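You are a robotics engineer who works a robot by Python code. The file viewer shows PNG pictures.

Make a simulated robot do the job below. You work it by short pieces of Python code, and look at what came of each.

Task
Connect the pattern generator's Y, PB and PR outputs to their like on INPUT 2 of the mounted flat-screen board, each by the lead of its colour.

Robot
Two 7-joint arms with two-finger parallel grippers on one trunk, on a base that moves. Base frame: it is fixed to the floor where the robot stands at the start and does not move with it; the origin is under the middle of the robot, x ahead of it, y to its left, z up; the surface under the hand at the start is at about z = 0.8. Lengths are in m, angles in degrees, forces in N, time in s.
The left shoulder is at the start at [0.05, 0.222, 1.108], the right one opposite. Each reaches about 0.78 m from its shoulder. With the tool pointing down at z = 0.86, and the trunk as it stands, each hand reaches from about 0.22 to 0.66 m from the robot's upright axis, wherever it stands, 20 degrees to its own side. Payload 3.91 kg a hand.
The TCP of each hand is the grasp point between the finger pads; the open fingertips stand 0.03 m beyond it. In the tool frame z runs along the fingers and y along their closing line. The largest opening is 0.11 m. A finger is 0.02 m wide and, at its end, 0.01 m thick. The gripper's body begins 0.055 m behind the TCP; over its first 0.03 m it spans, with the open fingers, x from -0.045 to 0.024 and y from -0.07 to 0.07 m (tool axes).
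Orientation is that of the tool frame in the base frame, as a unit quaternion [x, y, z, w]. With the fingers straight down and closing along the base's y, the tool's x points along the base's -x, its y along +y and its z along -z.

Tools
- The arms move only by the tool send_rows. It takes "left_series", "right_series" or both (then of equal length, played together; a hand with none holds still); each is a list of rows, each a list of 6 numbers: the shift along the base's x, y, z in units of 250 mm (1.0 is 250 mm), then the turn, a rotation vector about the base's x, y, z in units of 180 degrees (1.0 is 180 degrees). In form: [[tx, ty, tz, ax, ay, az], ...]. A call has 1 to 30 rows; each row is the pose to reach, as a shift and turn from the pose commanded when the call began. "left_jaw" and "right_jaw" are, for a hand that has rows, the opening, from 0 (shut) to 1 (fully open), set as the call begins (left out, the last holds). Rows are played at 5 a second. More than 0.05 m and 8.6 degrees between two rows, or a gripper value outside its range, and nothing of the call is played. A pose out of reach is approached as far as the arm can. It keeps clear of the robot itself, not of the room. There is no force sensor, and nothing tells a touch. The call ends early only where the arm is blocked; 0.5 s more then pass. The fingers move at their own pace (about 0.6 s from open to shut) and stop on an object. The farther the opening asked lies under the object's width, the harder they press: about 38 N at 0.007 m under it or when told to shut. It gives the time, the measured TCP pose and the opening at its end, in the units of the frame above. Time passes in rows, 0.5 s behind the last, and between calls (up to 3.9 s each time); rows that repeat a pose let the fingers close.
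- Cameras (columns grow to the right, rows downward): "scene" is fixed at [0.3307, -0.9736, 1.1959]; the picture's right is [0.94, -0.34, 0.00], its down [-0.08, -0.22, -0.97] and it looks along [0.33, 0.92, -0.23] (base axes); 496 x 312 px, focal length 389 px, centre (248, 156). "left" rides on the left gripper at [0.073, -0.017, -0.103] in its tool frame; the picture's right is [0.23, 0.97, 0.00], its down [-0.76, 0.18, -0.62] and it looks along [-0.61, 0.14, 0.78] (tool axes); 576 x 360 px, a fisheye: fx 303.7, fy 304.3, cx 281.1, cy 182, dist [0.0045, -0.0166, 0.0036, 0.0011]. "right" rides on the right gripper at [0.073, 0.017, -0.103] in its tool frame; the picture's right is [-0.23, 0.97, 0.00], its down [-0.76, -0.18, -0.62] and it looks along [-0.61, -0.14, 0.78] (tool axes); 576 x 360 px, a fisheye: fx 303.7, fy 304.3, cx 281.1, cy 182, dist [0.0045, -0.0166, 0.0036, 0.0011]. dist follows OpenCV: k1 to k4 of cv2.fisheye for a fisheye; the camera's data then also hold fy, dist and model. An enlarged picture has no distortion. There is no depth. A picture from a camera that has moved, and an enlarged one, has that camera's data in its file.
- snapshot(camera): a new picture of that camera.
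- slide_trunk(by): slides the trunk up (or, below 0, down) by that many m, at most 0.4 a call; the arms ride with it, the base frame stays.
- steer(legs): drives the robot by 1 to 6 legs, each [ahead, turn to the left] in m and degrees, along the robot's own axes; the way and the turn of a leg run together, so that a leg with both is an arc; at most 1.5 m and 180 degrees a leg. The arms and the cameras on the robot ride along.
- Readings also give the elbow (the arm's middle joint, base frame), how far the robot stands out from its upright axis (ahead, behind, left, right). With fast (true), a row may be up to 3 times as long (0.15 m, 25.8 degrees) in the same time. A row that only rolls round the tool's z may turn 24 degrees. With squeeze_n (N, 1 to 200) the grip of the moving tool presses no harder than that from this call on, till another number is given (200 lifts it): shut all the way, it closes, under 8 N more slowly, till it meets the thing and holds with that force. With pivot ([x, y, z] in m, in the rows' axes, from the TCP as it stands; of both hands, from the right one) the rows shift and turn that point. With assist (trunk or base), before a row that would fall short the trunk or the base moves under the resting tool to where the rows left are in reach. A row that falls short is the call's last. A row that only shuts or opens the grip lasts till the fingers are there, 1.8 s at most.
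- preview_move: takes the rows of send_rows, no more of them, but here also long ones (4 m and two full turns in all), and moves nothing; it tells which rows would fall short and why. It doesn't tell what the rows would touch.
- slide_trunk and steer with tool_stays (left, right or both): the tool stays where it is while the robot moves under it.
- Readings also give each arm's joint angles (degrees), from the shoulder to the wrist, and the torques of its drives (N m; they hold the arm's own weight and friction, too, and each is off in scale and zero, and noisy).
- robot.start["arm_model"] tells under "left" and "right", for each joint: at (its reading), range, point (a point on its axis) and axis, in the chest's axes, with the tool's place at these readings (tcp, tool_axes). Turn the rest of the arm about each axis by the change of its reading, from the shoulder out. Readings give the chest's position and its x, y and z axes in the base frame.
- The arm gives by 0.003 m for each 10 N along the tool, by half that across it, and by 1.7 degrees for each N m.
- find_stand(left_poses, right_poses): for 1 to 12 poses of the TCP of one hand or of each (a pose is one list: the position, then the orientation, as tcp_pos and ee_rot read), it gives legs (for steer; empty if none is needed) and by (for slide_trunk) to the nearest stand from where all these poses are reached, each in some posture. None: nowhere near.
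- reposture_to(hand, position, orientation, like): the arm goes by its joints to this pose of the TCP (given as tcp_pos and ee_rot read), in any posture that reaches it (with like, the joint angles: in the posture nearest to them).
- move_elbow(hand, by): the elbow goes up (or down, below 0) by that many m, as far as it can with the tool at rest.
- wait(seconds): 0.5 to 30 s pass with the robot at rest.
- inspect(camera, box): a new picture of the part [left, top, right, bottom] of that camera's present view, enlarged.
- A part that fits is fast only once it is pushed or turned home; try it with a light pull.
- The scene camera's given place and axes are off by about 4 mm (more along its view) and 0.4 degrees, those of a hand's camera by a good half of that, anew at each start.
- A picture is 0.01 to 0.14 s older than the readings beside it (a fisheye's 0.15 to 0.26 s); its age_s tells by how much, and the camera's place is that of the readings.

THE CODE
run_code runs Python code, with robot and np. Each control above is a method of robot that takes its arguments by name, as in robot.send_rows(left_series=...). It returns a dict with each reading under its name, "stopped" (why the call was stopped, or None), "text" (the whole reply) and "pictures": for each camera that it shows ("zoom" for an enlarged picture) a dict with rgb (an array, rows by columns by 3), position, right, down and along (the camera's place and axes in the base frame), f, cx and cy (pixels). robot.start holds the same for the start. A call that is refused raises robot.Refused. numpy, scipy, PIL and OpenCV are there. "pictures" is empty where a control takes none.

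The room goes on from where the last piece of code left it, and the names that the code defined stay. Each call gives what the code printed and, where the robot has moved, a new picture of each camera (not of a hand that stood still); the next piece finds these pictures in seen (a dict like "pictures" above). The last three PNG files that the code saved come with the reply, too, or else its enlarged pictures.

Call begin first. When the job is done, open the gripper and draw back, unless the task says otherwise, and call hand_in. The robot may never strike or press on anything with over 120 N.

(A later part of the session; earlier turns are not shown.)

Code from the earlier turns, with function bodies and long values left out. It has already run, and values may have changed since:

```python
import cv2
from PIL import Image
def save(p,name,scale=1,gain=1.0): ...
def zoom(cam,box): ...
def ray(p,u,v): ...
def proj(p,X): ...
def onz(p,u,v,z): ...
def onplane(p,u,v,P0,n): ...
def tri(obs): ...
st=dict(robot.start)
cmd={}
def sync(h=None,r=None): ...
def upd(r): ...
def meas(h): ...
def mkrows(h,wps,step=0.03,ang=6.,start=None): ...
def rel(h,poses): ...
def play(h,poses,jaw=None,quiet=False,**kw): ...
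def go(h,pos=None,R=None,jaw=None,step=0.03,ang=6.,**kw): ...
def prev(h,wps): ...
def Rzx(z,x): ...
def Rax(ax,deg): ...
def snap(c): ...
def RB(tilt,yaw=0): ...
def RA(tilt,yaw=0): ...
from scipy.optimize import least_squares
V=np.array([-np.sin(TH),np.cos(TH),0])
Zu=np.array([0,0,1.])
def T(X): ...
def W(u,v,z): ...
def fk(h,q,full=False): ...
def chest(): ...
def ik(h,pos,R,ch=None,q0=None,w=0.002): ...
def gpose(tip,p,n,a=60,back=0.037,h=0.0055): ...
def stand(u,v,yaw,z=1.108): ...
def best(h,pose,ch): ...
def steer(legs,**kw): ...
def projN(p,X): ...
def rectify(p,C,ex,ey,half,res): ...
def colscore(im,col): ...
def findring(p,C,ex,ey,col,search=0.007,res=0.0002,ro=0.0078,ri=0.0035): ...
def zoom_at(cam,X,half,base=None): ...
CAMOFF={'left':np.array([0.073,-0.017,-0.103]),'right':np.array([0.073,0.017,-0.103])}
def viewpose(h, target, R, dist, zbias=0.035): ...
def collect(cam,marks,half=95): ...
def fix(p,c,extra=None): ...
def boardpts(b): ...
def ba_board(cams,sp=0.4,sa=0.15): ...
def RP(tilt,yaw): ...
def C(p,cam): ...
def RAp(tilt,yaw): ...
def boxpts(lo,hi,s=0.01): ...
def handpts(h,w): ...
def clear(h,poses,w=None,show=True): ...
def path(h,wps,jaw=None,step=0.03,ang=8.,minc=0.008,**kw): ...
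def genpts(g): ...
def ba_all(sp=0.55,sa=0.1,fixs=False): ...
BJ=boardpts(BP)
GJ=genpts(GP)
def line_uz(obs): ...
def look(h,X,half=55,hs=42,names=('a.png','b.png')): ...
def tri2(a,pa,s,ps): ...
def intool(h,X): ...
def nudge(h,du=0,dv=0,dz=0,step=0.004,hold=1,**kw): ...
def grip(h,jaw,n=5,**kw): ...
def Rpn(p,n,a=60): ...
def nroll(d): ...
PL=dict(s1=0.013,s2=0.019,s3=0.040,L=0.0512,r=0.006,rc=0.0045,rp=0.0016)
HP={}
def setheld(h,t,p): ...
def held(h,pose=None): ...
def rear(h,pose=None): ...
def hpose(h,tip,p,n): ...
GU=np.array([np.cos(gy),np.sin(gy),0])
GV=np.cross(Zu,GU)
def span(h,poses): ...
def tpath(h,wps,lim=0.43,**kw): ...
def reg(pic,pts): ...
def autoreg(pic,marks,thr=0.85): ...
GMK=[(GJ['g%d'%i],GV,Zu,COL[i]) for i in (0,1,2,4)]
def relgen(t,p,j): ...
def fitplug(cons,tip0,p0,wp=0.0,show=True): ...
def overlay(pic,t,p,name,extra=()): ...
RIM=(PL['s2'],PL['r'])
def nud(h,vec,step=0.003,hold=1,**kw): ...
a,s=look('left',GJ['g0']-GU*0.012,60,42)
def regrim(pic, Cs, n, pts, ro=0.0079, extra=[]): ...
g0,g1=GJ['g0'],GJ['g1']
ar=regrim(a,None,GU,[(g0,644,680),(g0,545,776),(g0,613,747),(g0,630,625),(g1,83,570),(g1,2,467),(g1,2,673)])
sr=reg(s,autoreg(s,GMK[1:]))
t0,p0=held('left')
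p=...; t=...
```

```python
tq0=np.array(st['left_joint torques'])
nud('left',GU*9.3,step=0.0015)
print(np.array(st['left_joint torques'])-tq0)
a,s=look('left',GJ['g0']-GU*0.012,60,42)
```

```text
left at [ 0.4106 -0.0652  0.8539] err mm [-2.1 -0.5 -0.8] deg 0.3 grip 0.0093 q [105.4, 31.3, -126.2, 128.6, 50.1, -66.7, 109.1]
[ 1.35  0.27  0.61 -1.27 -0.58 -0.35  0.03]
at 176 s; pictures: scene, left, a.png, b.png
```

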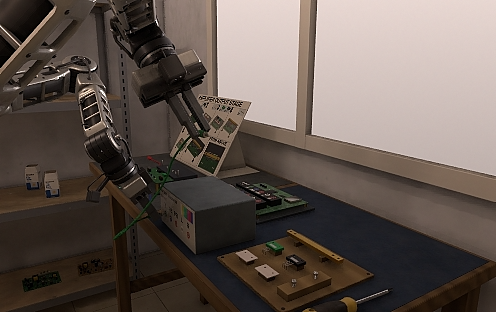

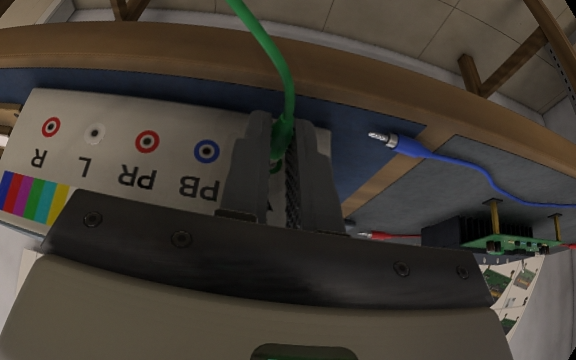

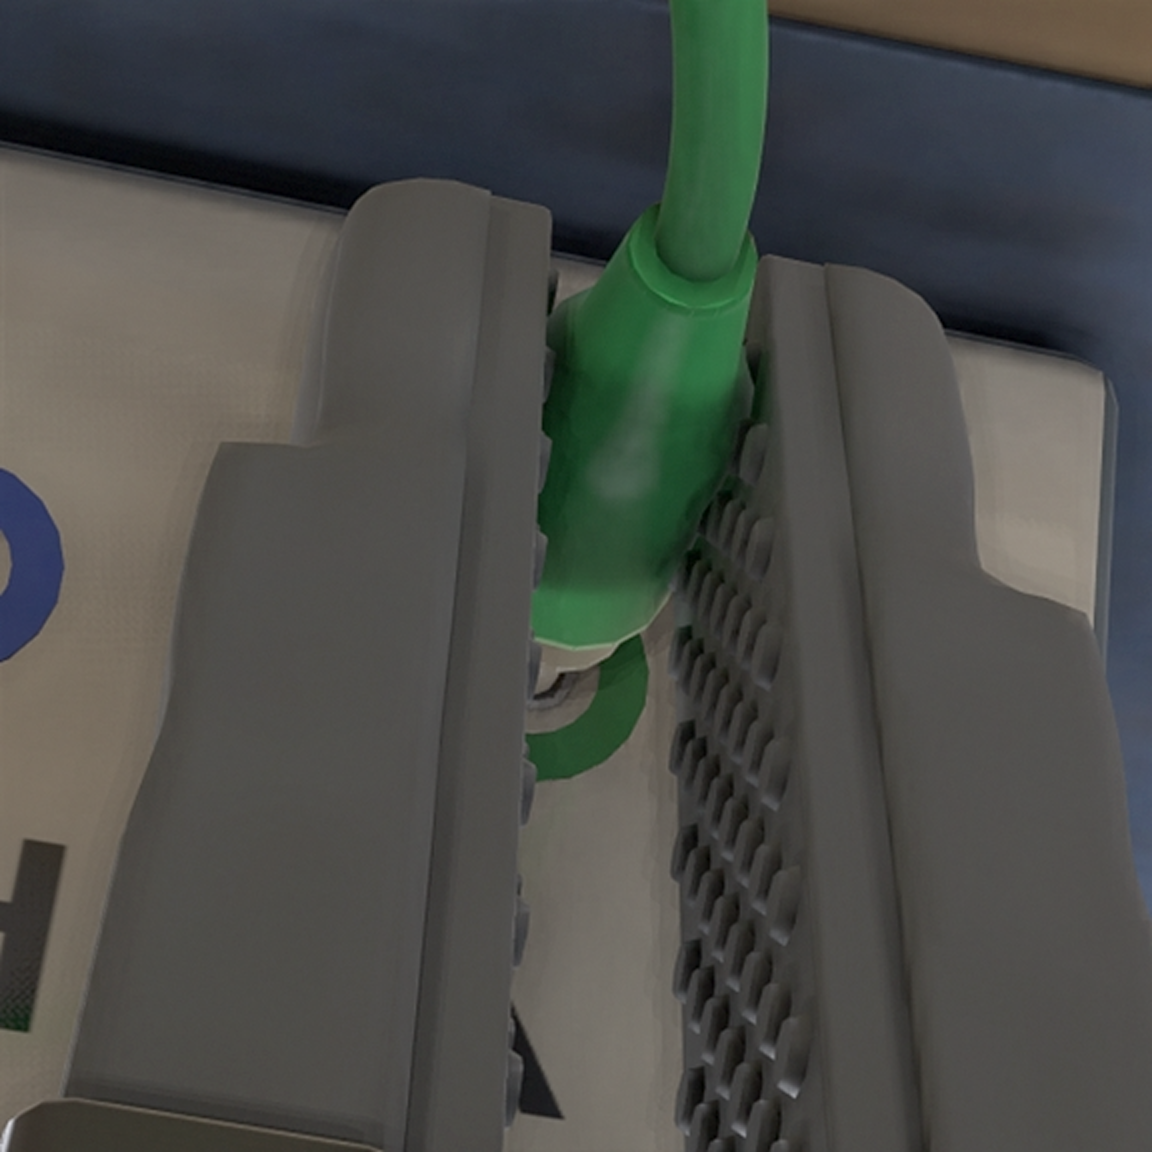

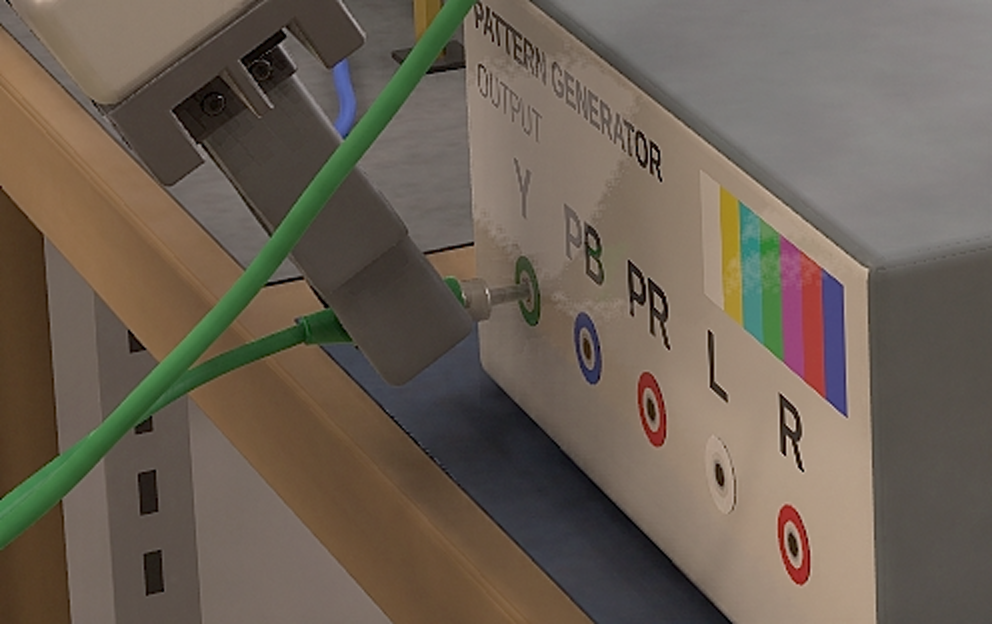

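```python
def force(h,tq0):
    q=np.array(st[h+'_joint angles']); c,Rc=chest(); P0,R0_=fk(h,q); J=np.zeros((3,7)); tip=HP[h][0] if HP.get(h) is not None else np.zeros(3)
    for i in range(7):
        d=q.copy(); d[i]+=0.1; P1,R1=fk(h,d); J[:,i]=Rc@((P1+R1@tip)-(P0+R0_@tip))/np.radians(0.1)
    w=np.array([1,1,1,1.5,4,4,4.])
    return np.linalg.lstsq(J.T*w[:,None],(np.array(st[h+'_joint torques'])-tq0)*w,rcond=None)[0]
print('F',T(force('left',tq0)))
ims=[]
def small(X,half=20):
    z=zoom_at('scene',X,half); return z
for d in (3,3,3):
    nud('left',GU*d,step=0.0015); print('F',T(force('left',tq0))); ims.append(small(g0-GU*0.015)['rgb'])
save(np.vstack(ims),'a.png',1.3,1.4)
```

```text
F [2.9157 0.4184 1.3502]
left at [ 0.4126 -0.0644  0.8545] err mm [-3.  -0.3 -0.2] deg 0.4 grip 0.0093 q [105.5, 31.4, -126.1, 128.0, 50.6, -66.2, 108.4]
F [2.905  0.0126 2.997 ]
left at [ 0.4142 -0.0637  0.8548] err mm [-4.3 -0.2  0.1] deg 0.5 grip 0.0093 q [105.5, 31.4, -126.0, 127.7, 50.9, -66.0, 107.9]
F [ 6.346  -0.2004  1.8749]
left at [ 0.4169 -0.0636  0.8547] err mm [-4.6 -0.7 -0. ] deg 1.0 grip 0.0093 q [105.5, 31.6, -126.0, 127.3, 51.4, -65.5, 107.2]
F [9.6916 0.6138 2.0246]
at 178 s; pictures: scene, left, a.png
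```

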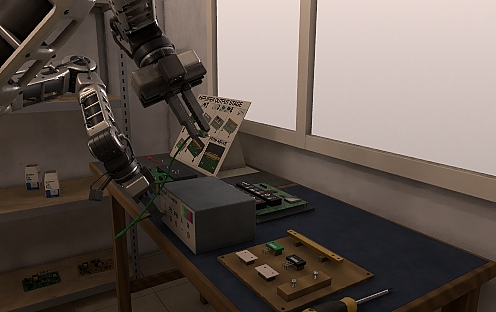

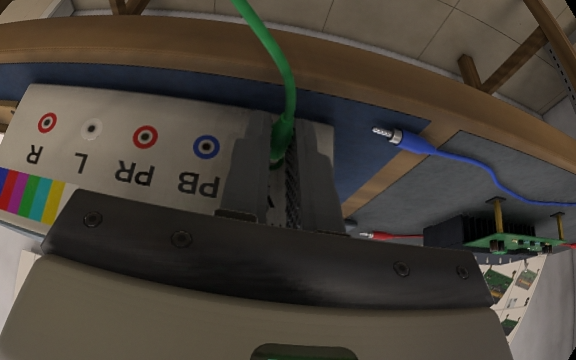

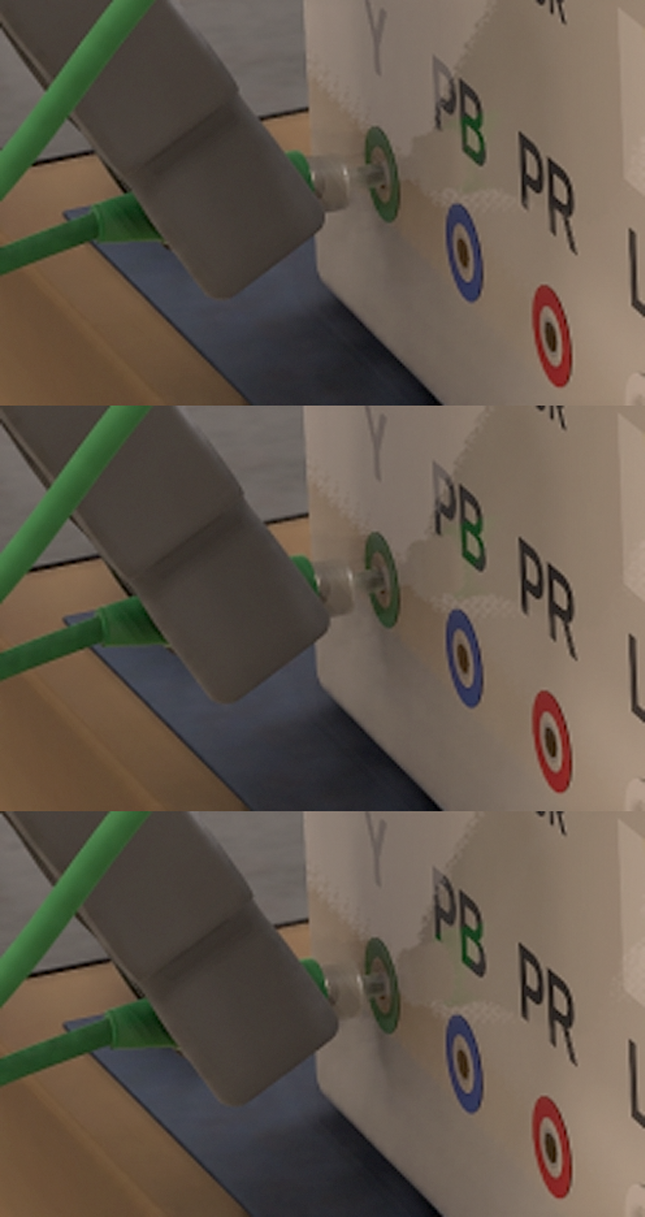

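```python
ims=[]
for d in (2.5,2.5,2):
    nud('left',GU*d-Zu*0.2,step=0.0013); F=T(force('left',tq0)); print('F',F); ims.append(small(g0-GU*0.015)['rgb'])
    if F[0]>28: break
save(np.vstack(ims),'a.png',1.3,1.4)
```

```text
left at [ 0.4205 -0.0629  0.855 ] err mm [-3.4 -0.5  0.5] deg 1.0 grip 0.0093 q [105.5, 31.5, -125.9, 126.6, 51.7, -65.2, 106.6]
F [9.272  0.9541 1.583 ]
left at [ 0.421  -0.0628  0.8549] err mm [-5.4 -0.9  0.6] deg 0.9 grip 0.0093 q [105.4, 31.5, -125.9, 126.4, 51.6, -65.1, 106.5]
F [10.1716  1.1449  1.8206]
left at [ 0.4194 -0.0629  0.8545] err mm [-8.9 -1.4  0.4] deg 1.0 grip 0.0093 q [105.4, 31.5, -125.8, 126.3, 51.8, -65.1, 106.4]
F [14.6577  0.7567 -0.4742]
at 180 s; pictures: scene, left, a.png
```

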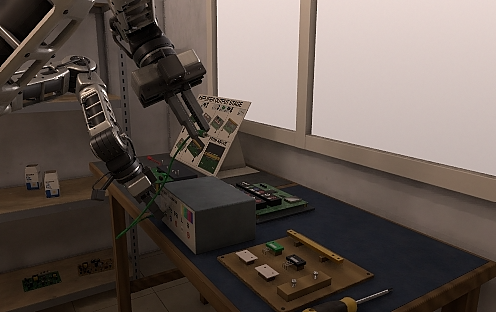

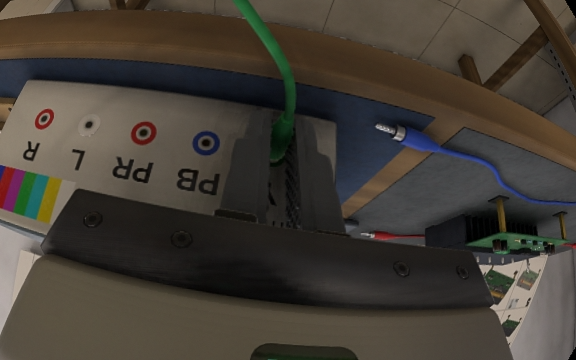

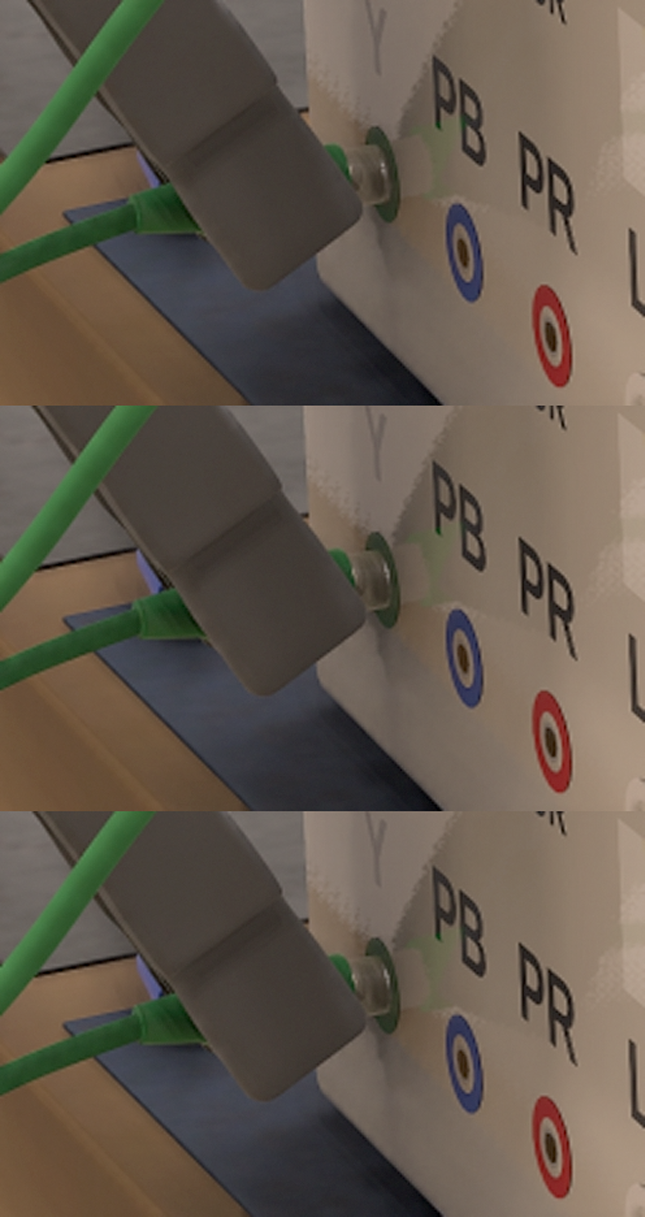

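```python
ims=[]
def stepchk(h,vec,X,**kw):
    poses=mkrows(h,[(cmd[h][0]+np.array(vec)/1000,cmd[h][1])],0.0015); poses+=[poses[-1]]
    r=upd(robot.send_rows(**{h+'_series':rel(h,poses)})); cmd[h]=poses[-1]
    print('lag',np.round(T(meas(h)[0]-cmd[h][0])*1000,1),'F',np.round(T(force(h,tq0)),1),'tcp',np.round(T(meas(h)[0])*1000,1),r['stopped'])
    if r['stopped']: print(r['text']); sync(h)
    ims.append(small(X)['rgb']); return not r['stopped']
stepchk('left',GU*3,g0-GU*0.015)
stepchk('left',-GU*9,g0-GU*0.015)
stepchk('left',-GU*3,g0-GU*0.015)
save(np.vstack(ims),'a.png',1.3,1.4)
```

```text
lag [-8.8  0.7  0.7] F [14.5 -1.7  0.3] tcp [ 400.4 -148.5  854.8] None
lag [-0.1  0.5  0.2] F [-0.1 -1.2  3.4] tcp [ 400.1 -148.6  854.3] None
lag [3.3 1.4 0.1] F [-4.8 -1.1  4. ] tcp [ 400.5 -147.7  854.2] None
at 183 s; pictures: scene, a.png
```

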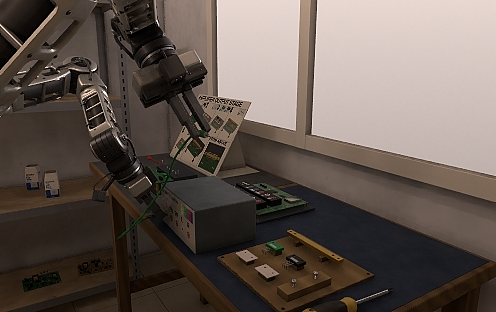

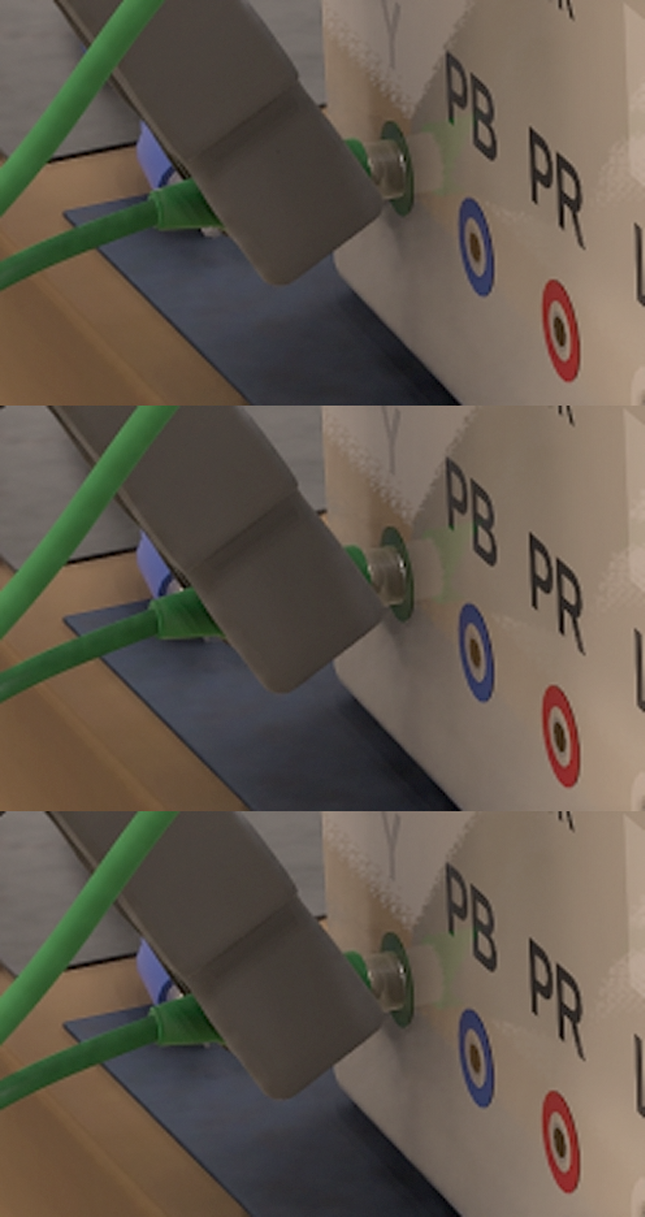

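```python
ims=[]
stepchk('left',GU*4,g0-GU*0.015)
grip('left',0.2,4)
P,R=cmd['left']; zt=R.apply([0,0,1])
play('left',mkrows('left',[(P-zt*0.02+Zu*0.01,R),(P-zt*0.05+Zu*0.04,R)],0.008))
HP['left']=None
a,s=look('left',GJ['g0']-GU*0.02,90,42)
```

```text
lag [-0.6  1.4  0.1] F [ 0.8 -2.   2.2] tcp [ 400.6 -147.7  854.2] None
left at [ 0.4236 -0.0614  0.8543] err mm [0.2 1.1 0.2] deg 0.3 grip 0.0216 q [104.9, 31.5, -125.6, 126.1, 50.8, -65.8, 106.8]
left at [ 0.3991 -0.0674  0.938 ] err mm [0.3 0.1 0.7] deg 0.3 grip 0.0216 q [117.1, 35.4, -117.8, 134.3, 66.7, -71.2, 102.5]
at 188 s; pictures: scene, left, a.png, b.png
```

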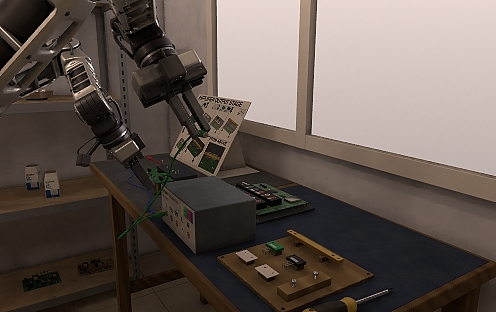

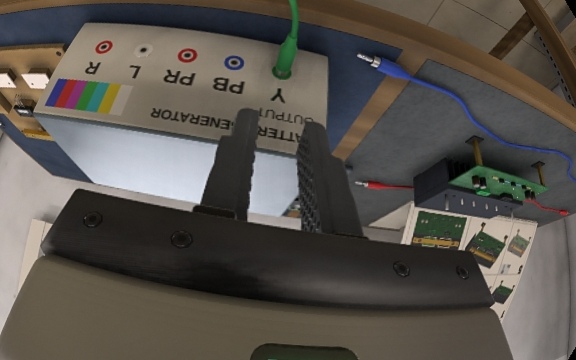

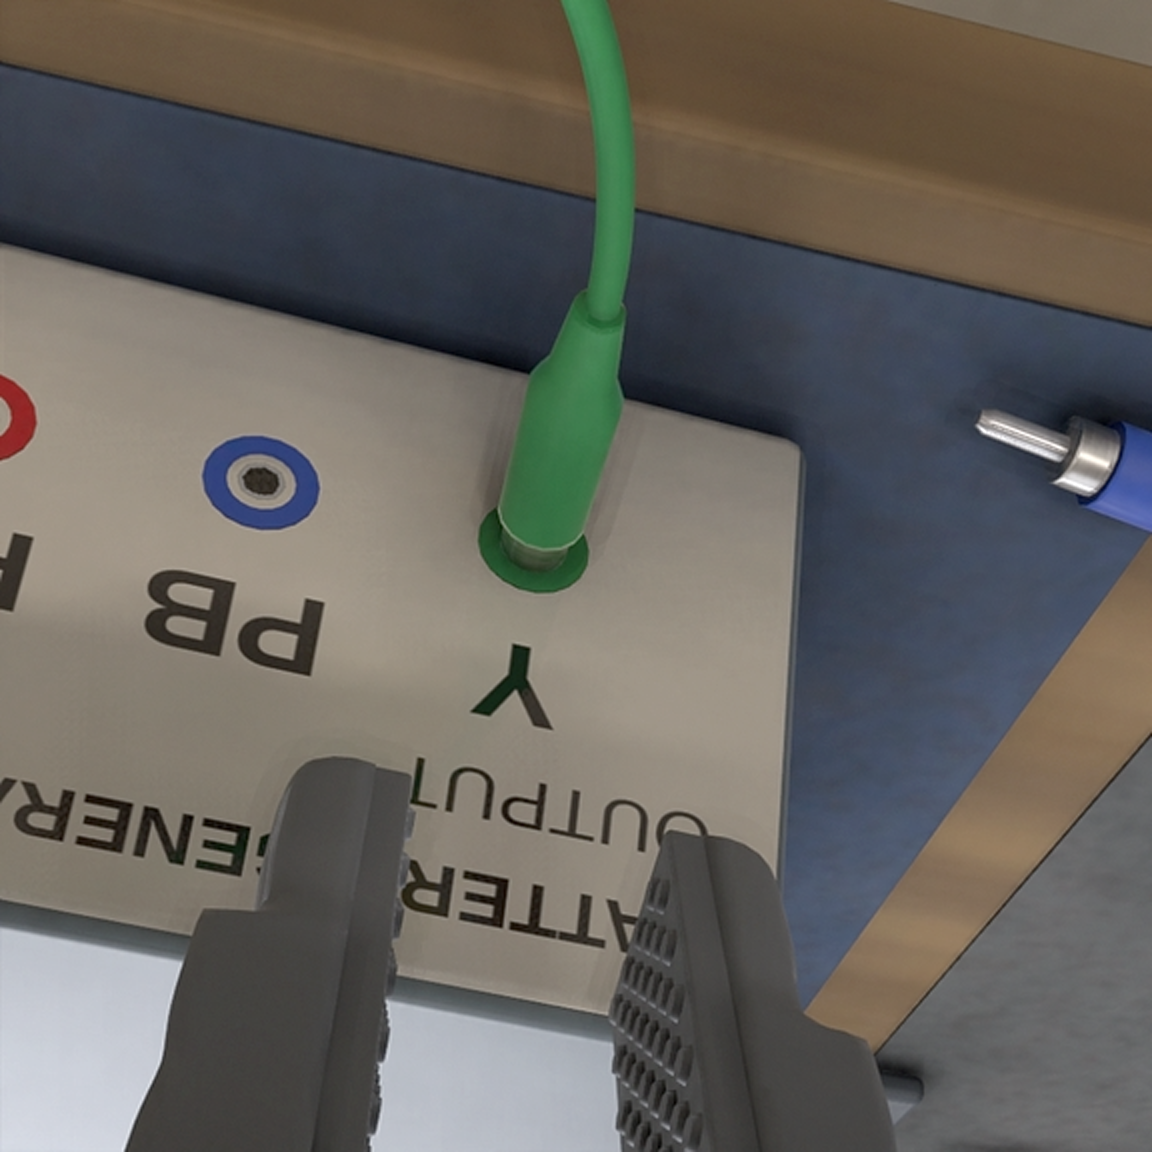

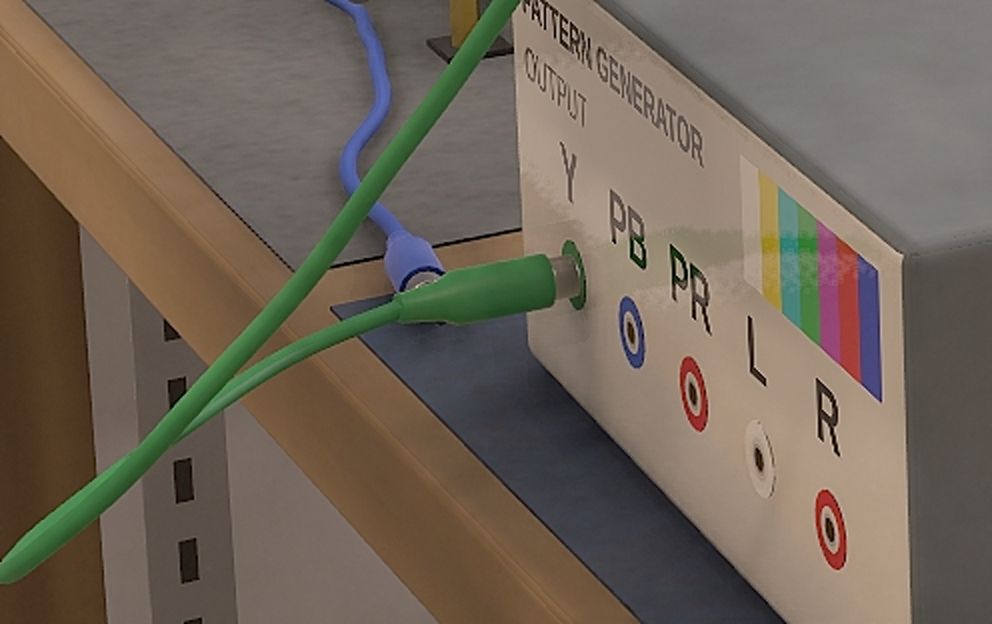

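```python
ANCH={'p':GJ['g0']-GU*0.05}
def span(h,poses):
    o='left' if h=='right' else 'right'
    ro=rear(o,cmd[o]) if HP.get(o) is not None else ANCH['p']
    if HP.get(h) is None or ro is None: return 0
    return max(np.linalg.norm(rear(h,po)-ro) for po in poses)
def tpath(h,wps,lim=0.42,**kw):
    sp=span(h,mkrows(h,wps)); print('max span %.3f'%sp)
    if sp>max(lim,span(h,[cmd[h]])+0.002): print('NOT MOVED: taut'); return False
    return path(h,wps,**kw)
ok=path('left',[(W(0.36,-0.10,1.02),RAp(15,-20)),(W(0.36,0.08,1.06),RAp(0,-60))],step=0.02)
ok=ok and tpath('right',[hpose('right',W(0.40,-0.30,1.10),-V-0.5*Zu,Zu-0.5*V),hpose('right',W(0.42,-0.10,1.08),-Zu,-V)],step=0.015,ang=5)
save(snap('scene'),'a.png',2,1.3)
```

```text
clearance [('finger-gen', np.float64(43.4), 0), ('finger-table', np.float64(123.0), 0), ('body-gen', np.float64(126.3), 0)]
left at [0.3355 0.1533 1.0612] err mm [-0.   0.2  1.2] deg 0.2 grip 0.0216 q [131.3, 71.8, -110.9, 109.7, 108.2, -103.4, -22.3]
max span 0.350
clearance [('finger-gen', np.float64(198.0), 23), ('body-gen', np.float64(210.4), 24), ('wrist-gen', np.float64(227.9), 24)]
right at [ 0.4388 -0.0363  1.1205] err mm [ 1.8 -0.4 -1.3] deg 0.4 grip 0.01 q [102.5, 18.1, -86.0, 90.4, -55.9, 40.8, -25.7]
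at 197 s; pictures: scene, right, left, a.png
```

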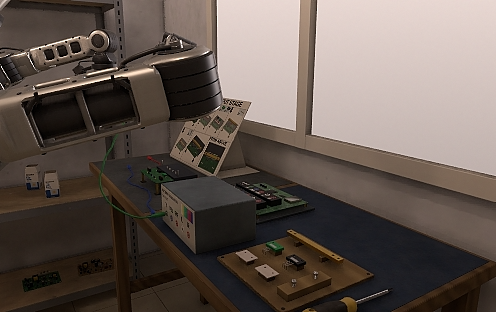

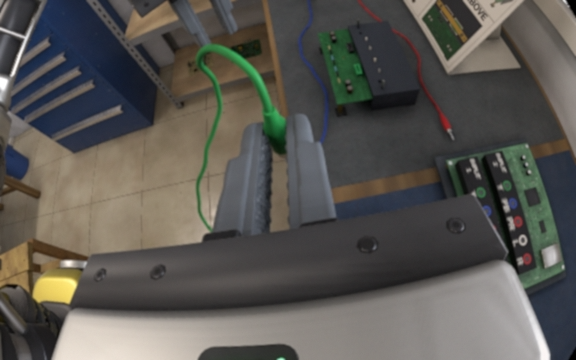

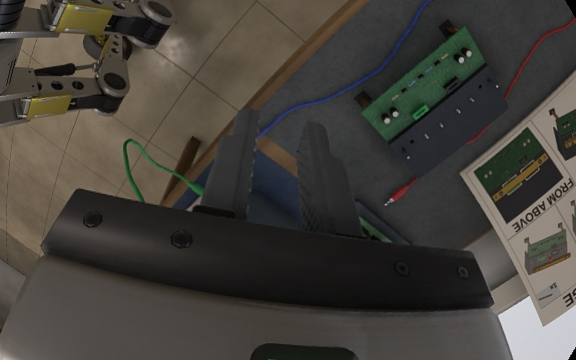

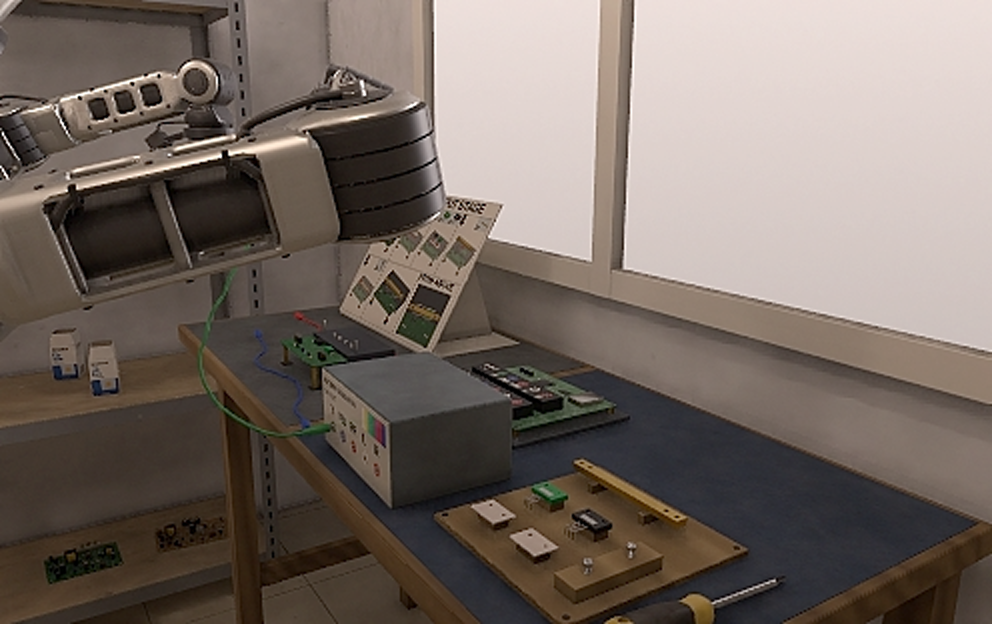

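```python
ok=tpath('right',[hpose('right',W(0.45,-0.10,0.99),-Zu,-V)],step=0.015)
print(best('right',hpose('right',BJ['b0'],-Zu,-V),stand(0.16,-0.263,0)),best('right',hpose('right',BJ['b0'],-Zu,-V),stand(0.19,-0.263,0)))
if ok: r=steer([[0.18,0]])
print('span',span('right',[cmd['right']]))
save(snap('scene'),'a.png',2,1.3)
```

```text
max span 0.297
clearance [('finger-gen', np.float64(108.2), 6), ('body-gen', np.float64(120.4), 6), ('wrist-gen', np.float64(137.9), 6)]
right at [ 0.4668 -0.0296  1.0308] err mm [ 0.4  0.1 -1. ] deg 0.2 grip 0.01 q [91.5, 16.8, -89.0, 86.0, -58.3, 37.2, -36.0]
err 0.0 margin 23 q [ 75   0 -88  44 -45  47 -74] elbow [ 0.5  -0.47  1.03] err 0.0 margin 29 q [ 76   6 -92  58 -46  39 -68] elbow [ 0.53 -0.5   1.03]
stopped None robot uv [ 0.1668 -0.2624] yaw rel -0.40000000000000036 chest [ 0.1681 -0.2626  1.1098]
span 0.3373877580876042
at 201 s; pictures: scene, right, left, a.png
```

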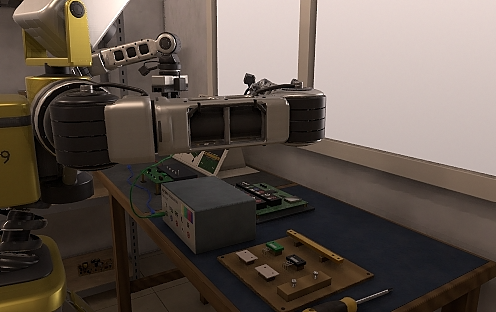

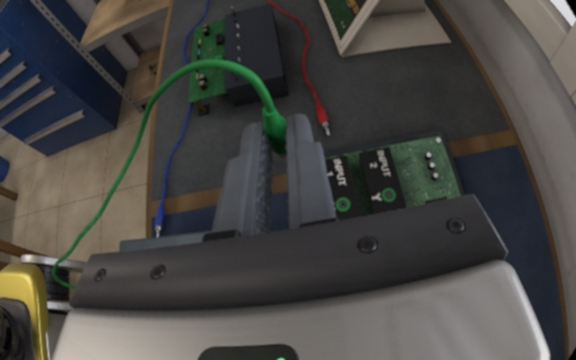

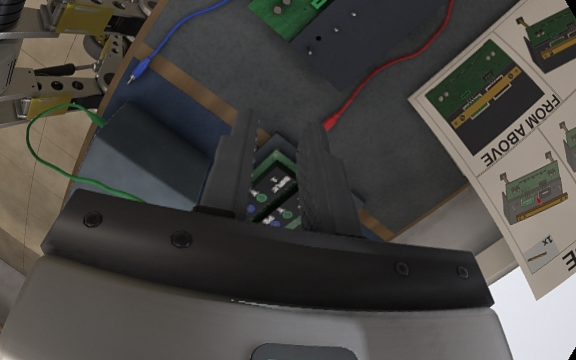

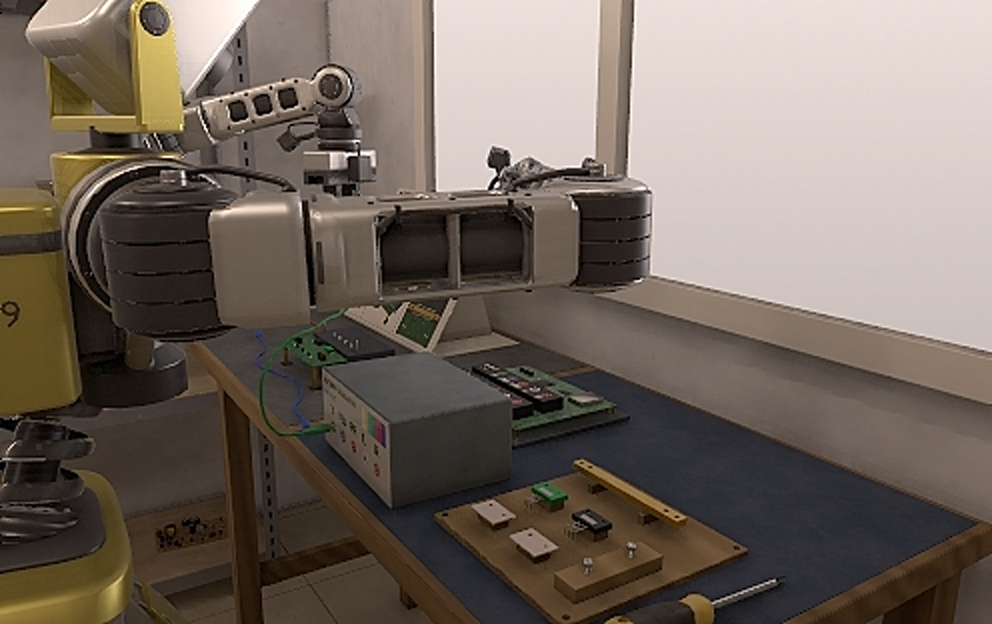

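```python
b0=BJ['b0']
ok=tpath('right',[hpose('right',W(0.68,-0.095,0.92),-Zu,-V),hpose('right',b0+Zu*0.04,-Zu,-V),hpose('right',b0+Zu*0.015,-Zu,-V)],step=0.01)
def obspose(X,d=0.32,tilt=30,yaw=-45): return viewpose('left',X,RAp(tilt,yaw),d,zbias=0.05)
po=obspose(b0+Zu*0.02); print(T(po[0]),T(po[0]+po[1].apply(CAMOFF['left'])))
ok=ok and path('left',[po],jaw=0.45,step=0.02)
o=zoom_at('left',b0+Zu*0.02,50); save(o,'c.png',2,1.3); o=C(o,'left')
a,s=look('right',b0+Zu*0.02,60,42)
```

```text
max span 0.358
clearance [('finger-board', np.float64(34.5), 17), ('body-board', np.float64(46.7), 17), ('body-gen', np.float64(55.5), 10)]
right at [0.7226 0.0353 0.8963] err mm [ 1.1  2.  -1.8] deg 0.2 grip 0.01 q [73.0, 2.0, -82.0, 49.4, -54.1, 47.2, -67.8]
[0.5977 0.0025 0.9889] [0.5045 0.0716 1.0416]
clearance [('finger-gen', np.float64(91.9), 6), ('finger-amp', np.float64(109.3), 6), ('finger-board', np.float64(119.9), 6)]
left at [0.5839 0.1255 0.9895] err mm [-0.2 -1.2  0.6] deg 0.2 grip 0.0494 q [117.2, 76.6, -111.2, 118.7, 100.1, -61.6, -4.2]
at 208 s; pictures: scene, right, left, c.png, a.png, b.png
```

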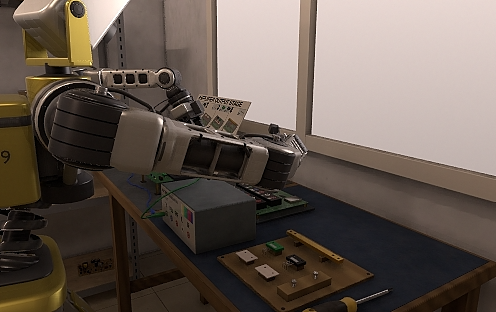

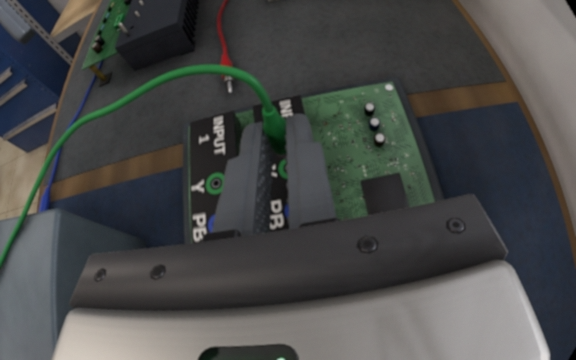

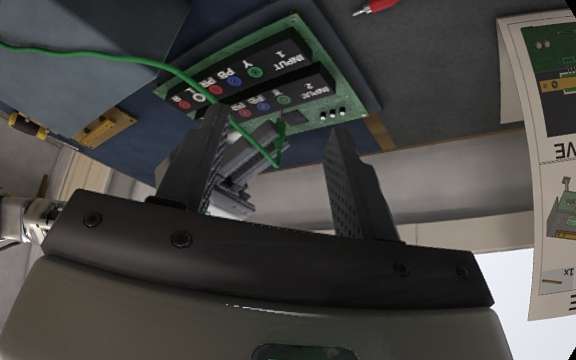

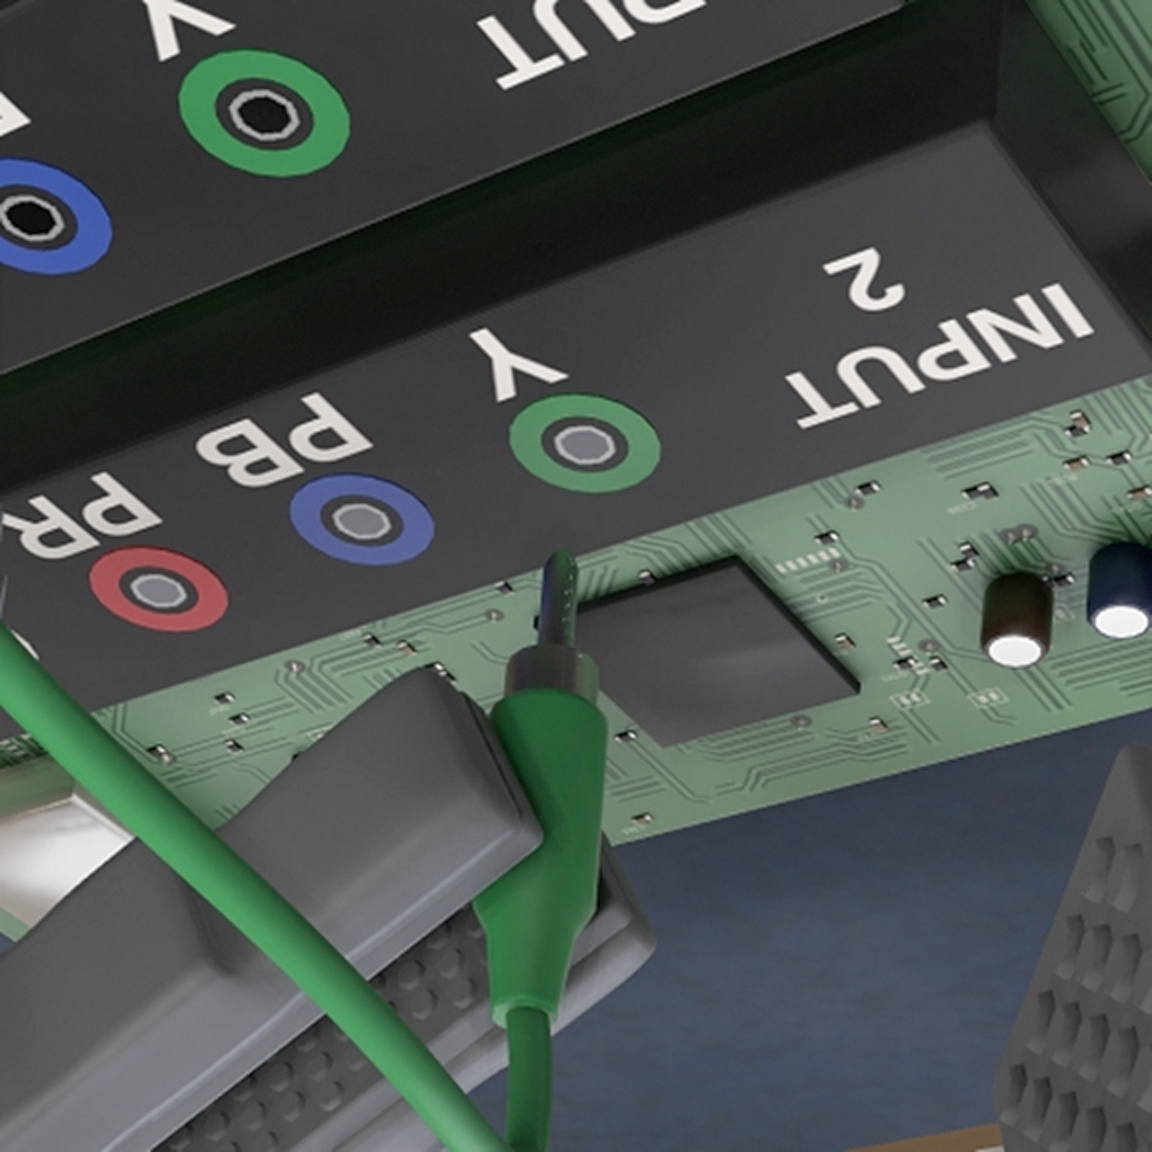

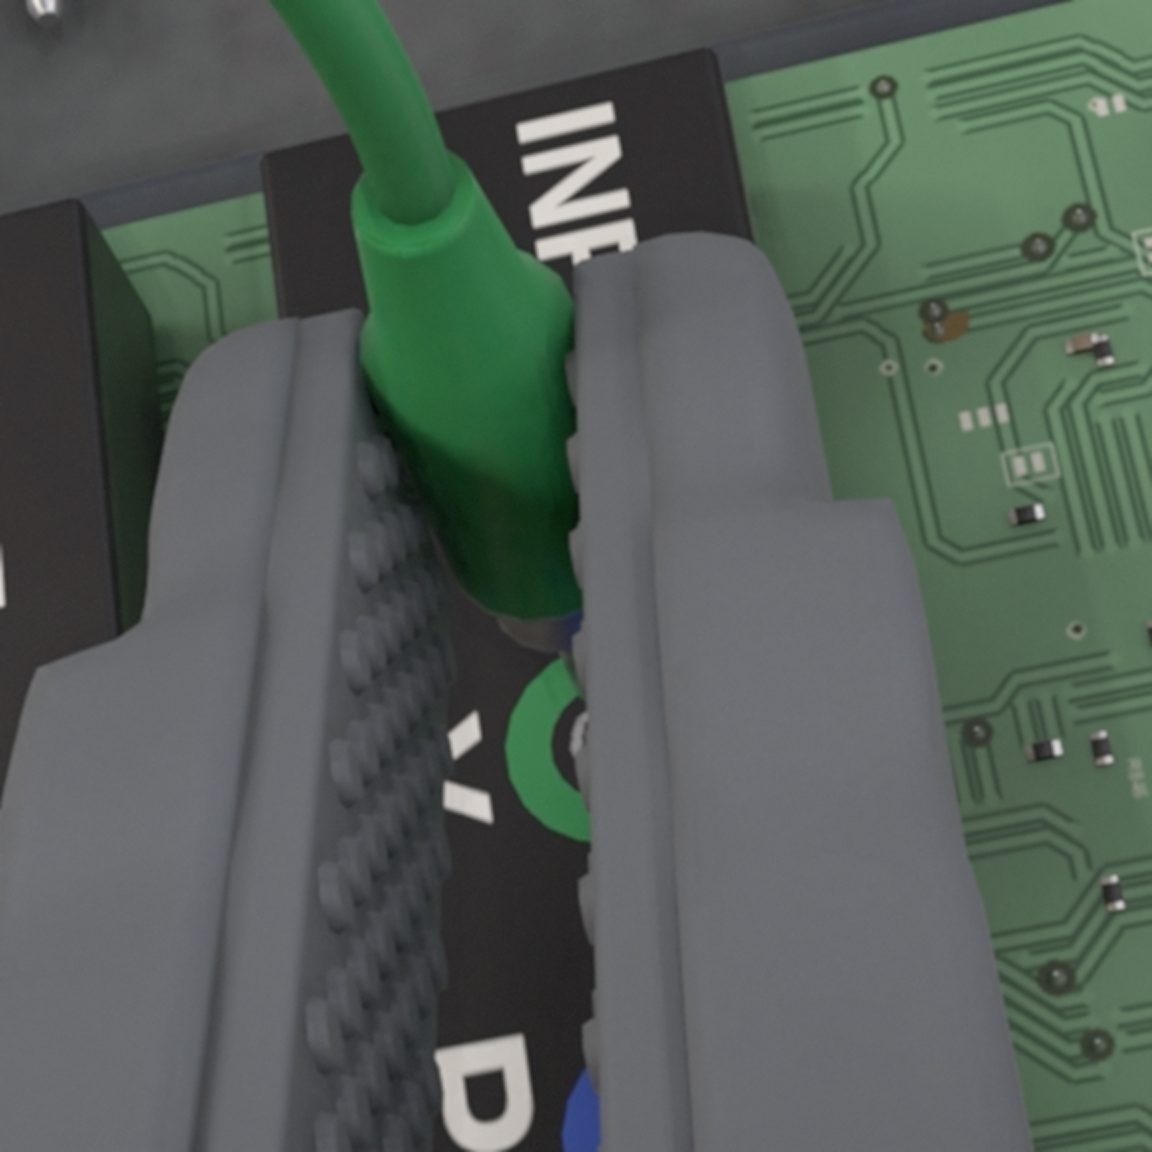

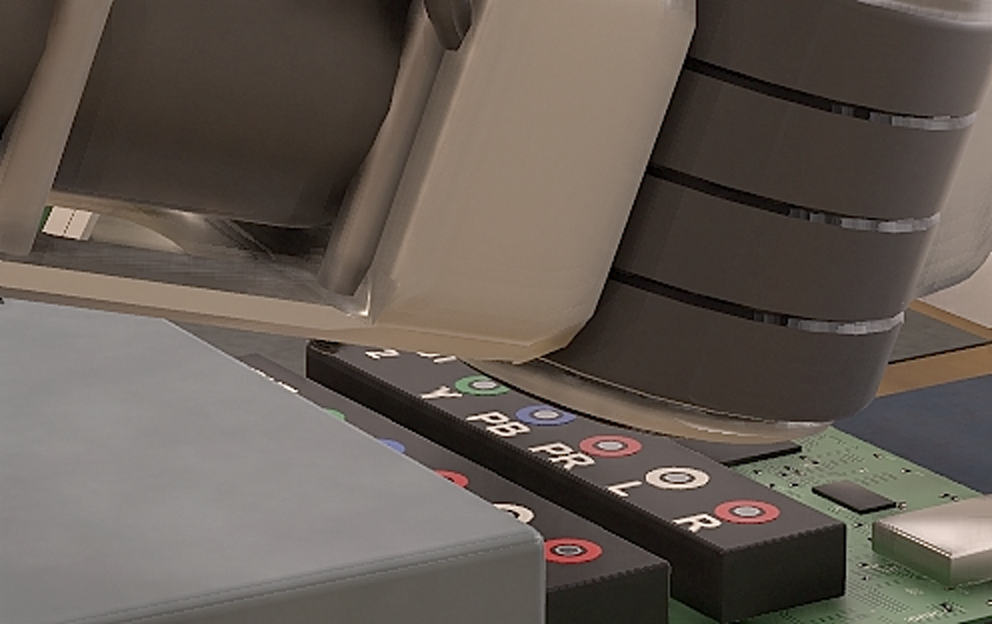

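```python
r=upd(robot.move_elbow(hand='right',by=0.09)); print(r['stopped'],T(st['right_elbow']),st['right_joint angles'],T(meas('right')[0]-cmd['right'][0])*1000)
def look3(X):
    o=zoom_at('left',X,50); save(o,'c.png',2,1.3); a,s=look('right',X,60,30); return C(o,'left'),a,s
o,a,s=look3(b0+Zu*0.02)
```

```text
None [ 0.5164 -0.4496  1.115 ] [92.5, -4.0, -129.9, 48.7, 15.5, 40.1, -97.8] [ 1.713   1.4479 -0.4331]
at 210 s; pictures: scene, c.png, a.png, b.png
```

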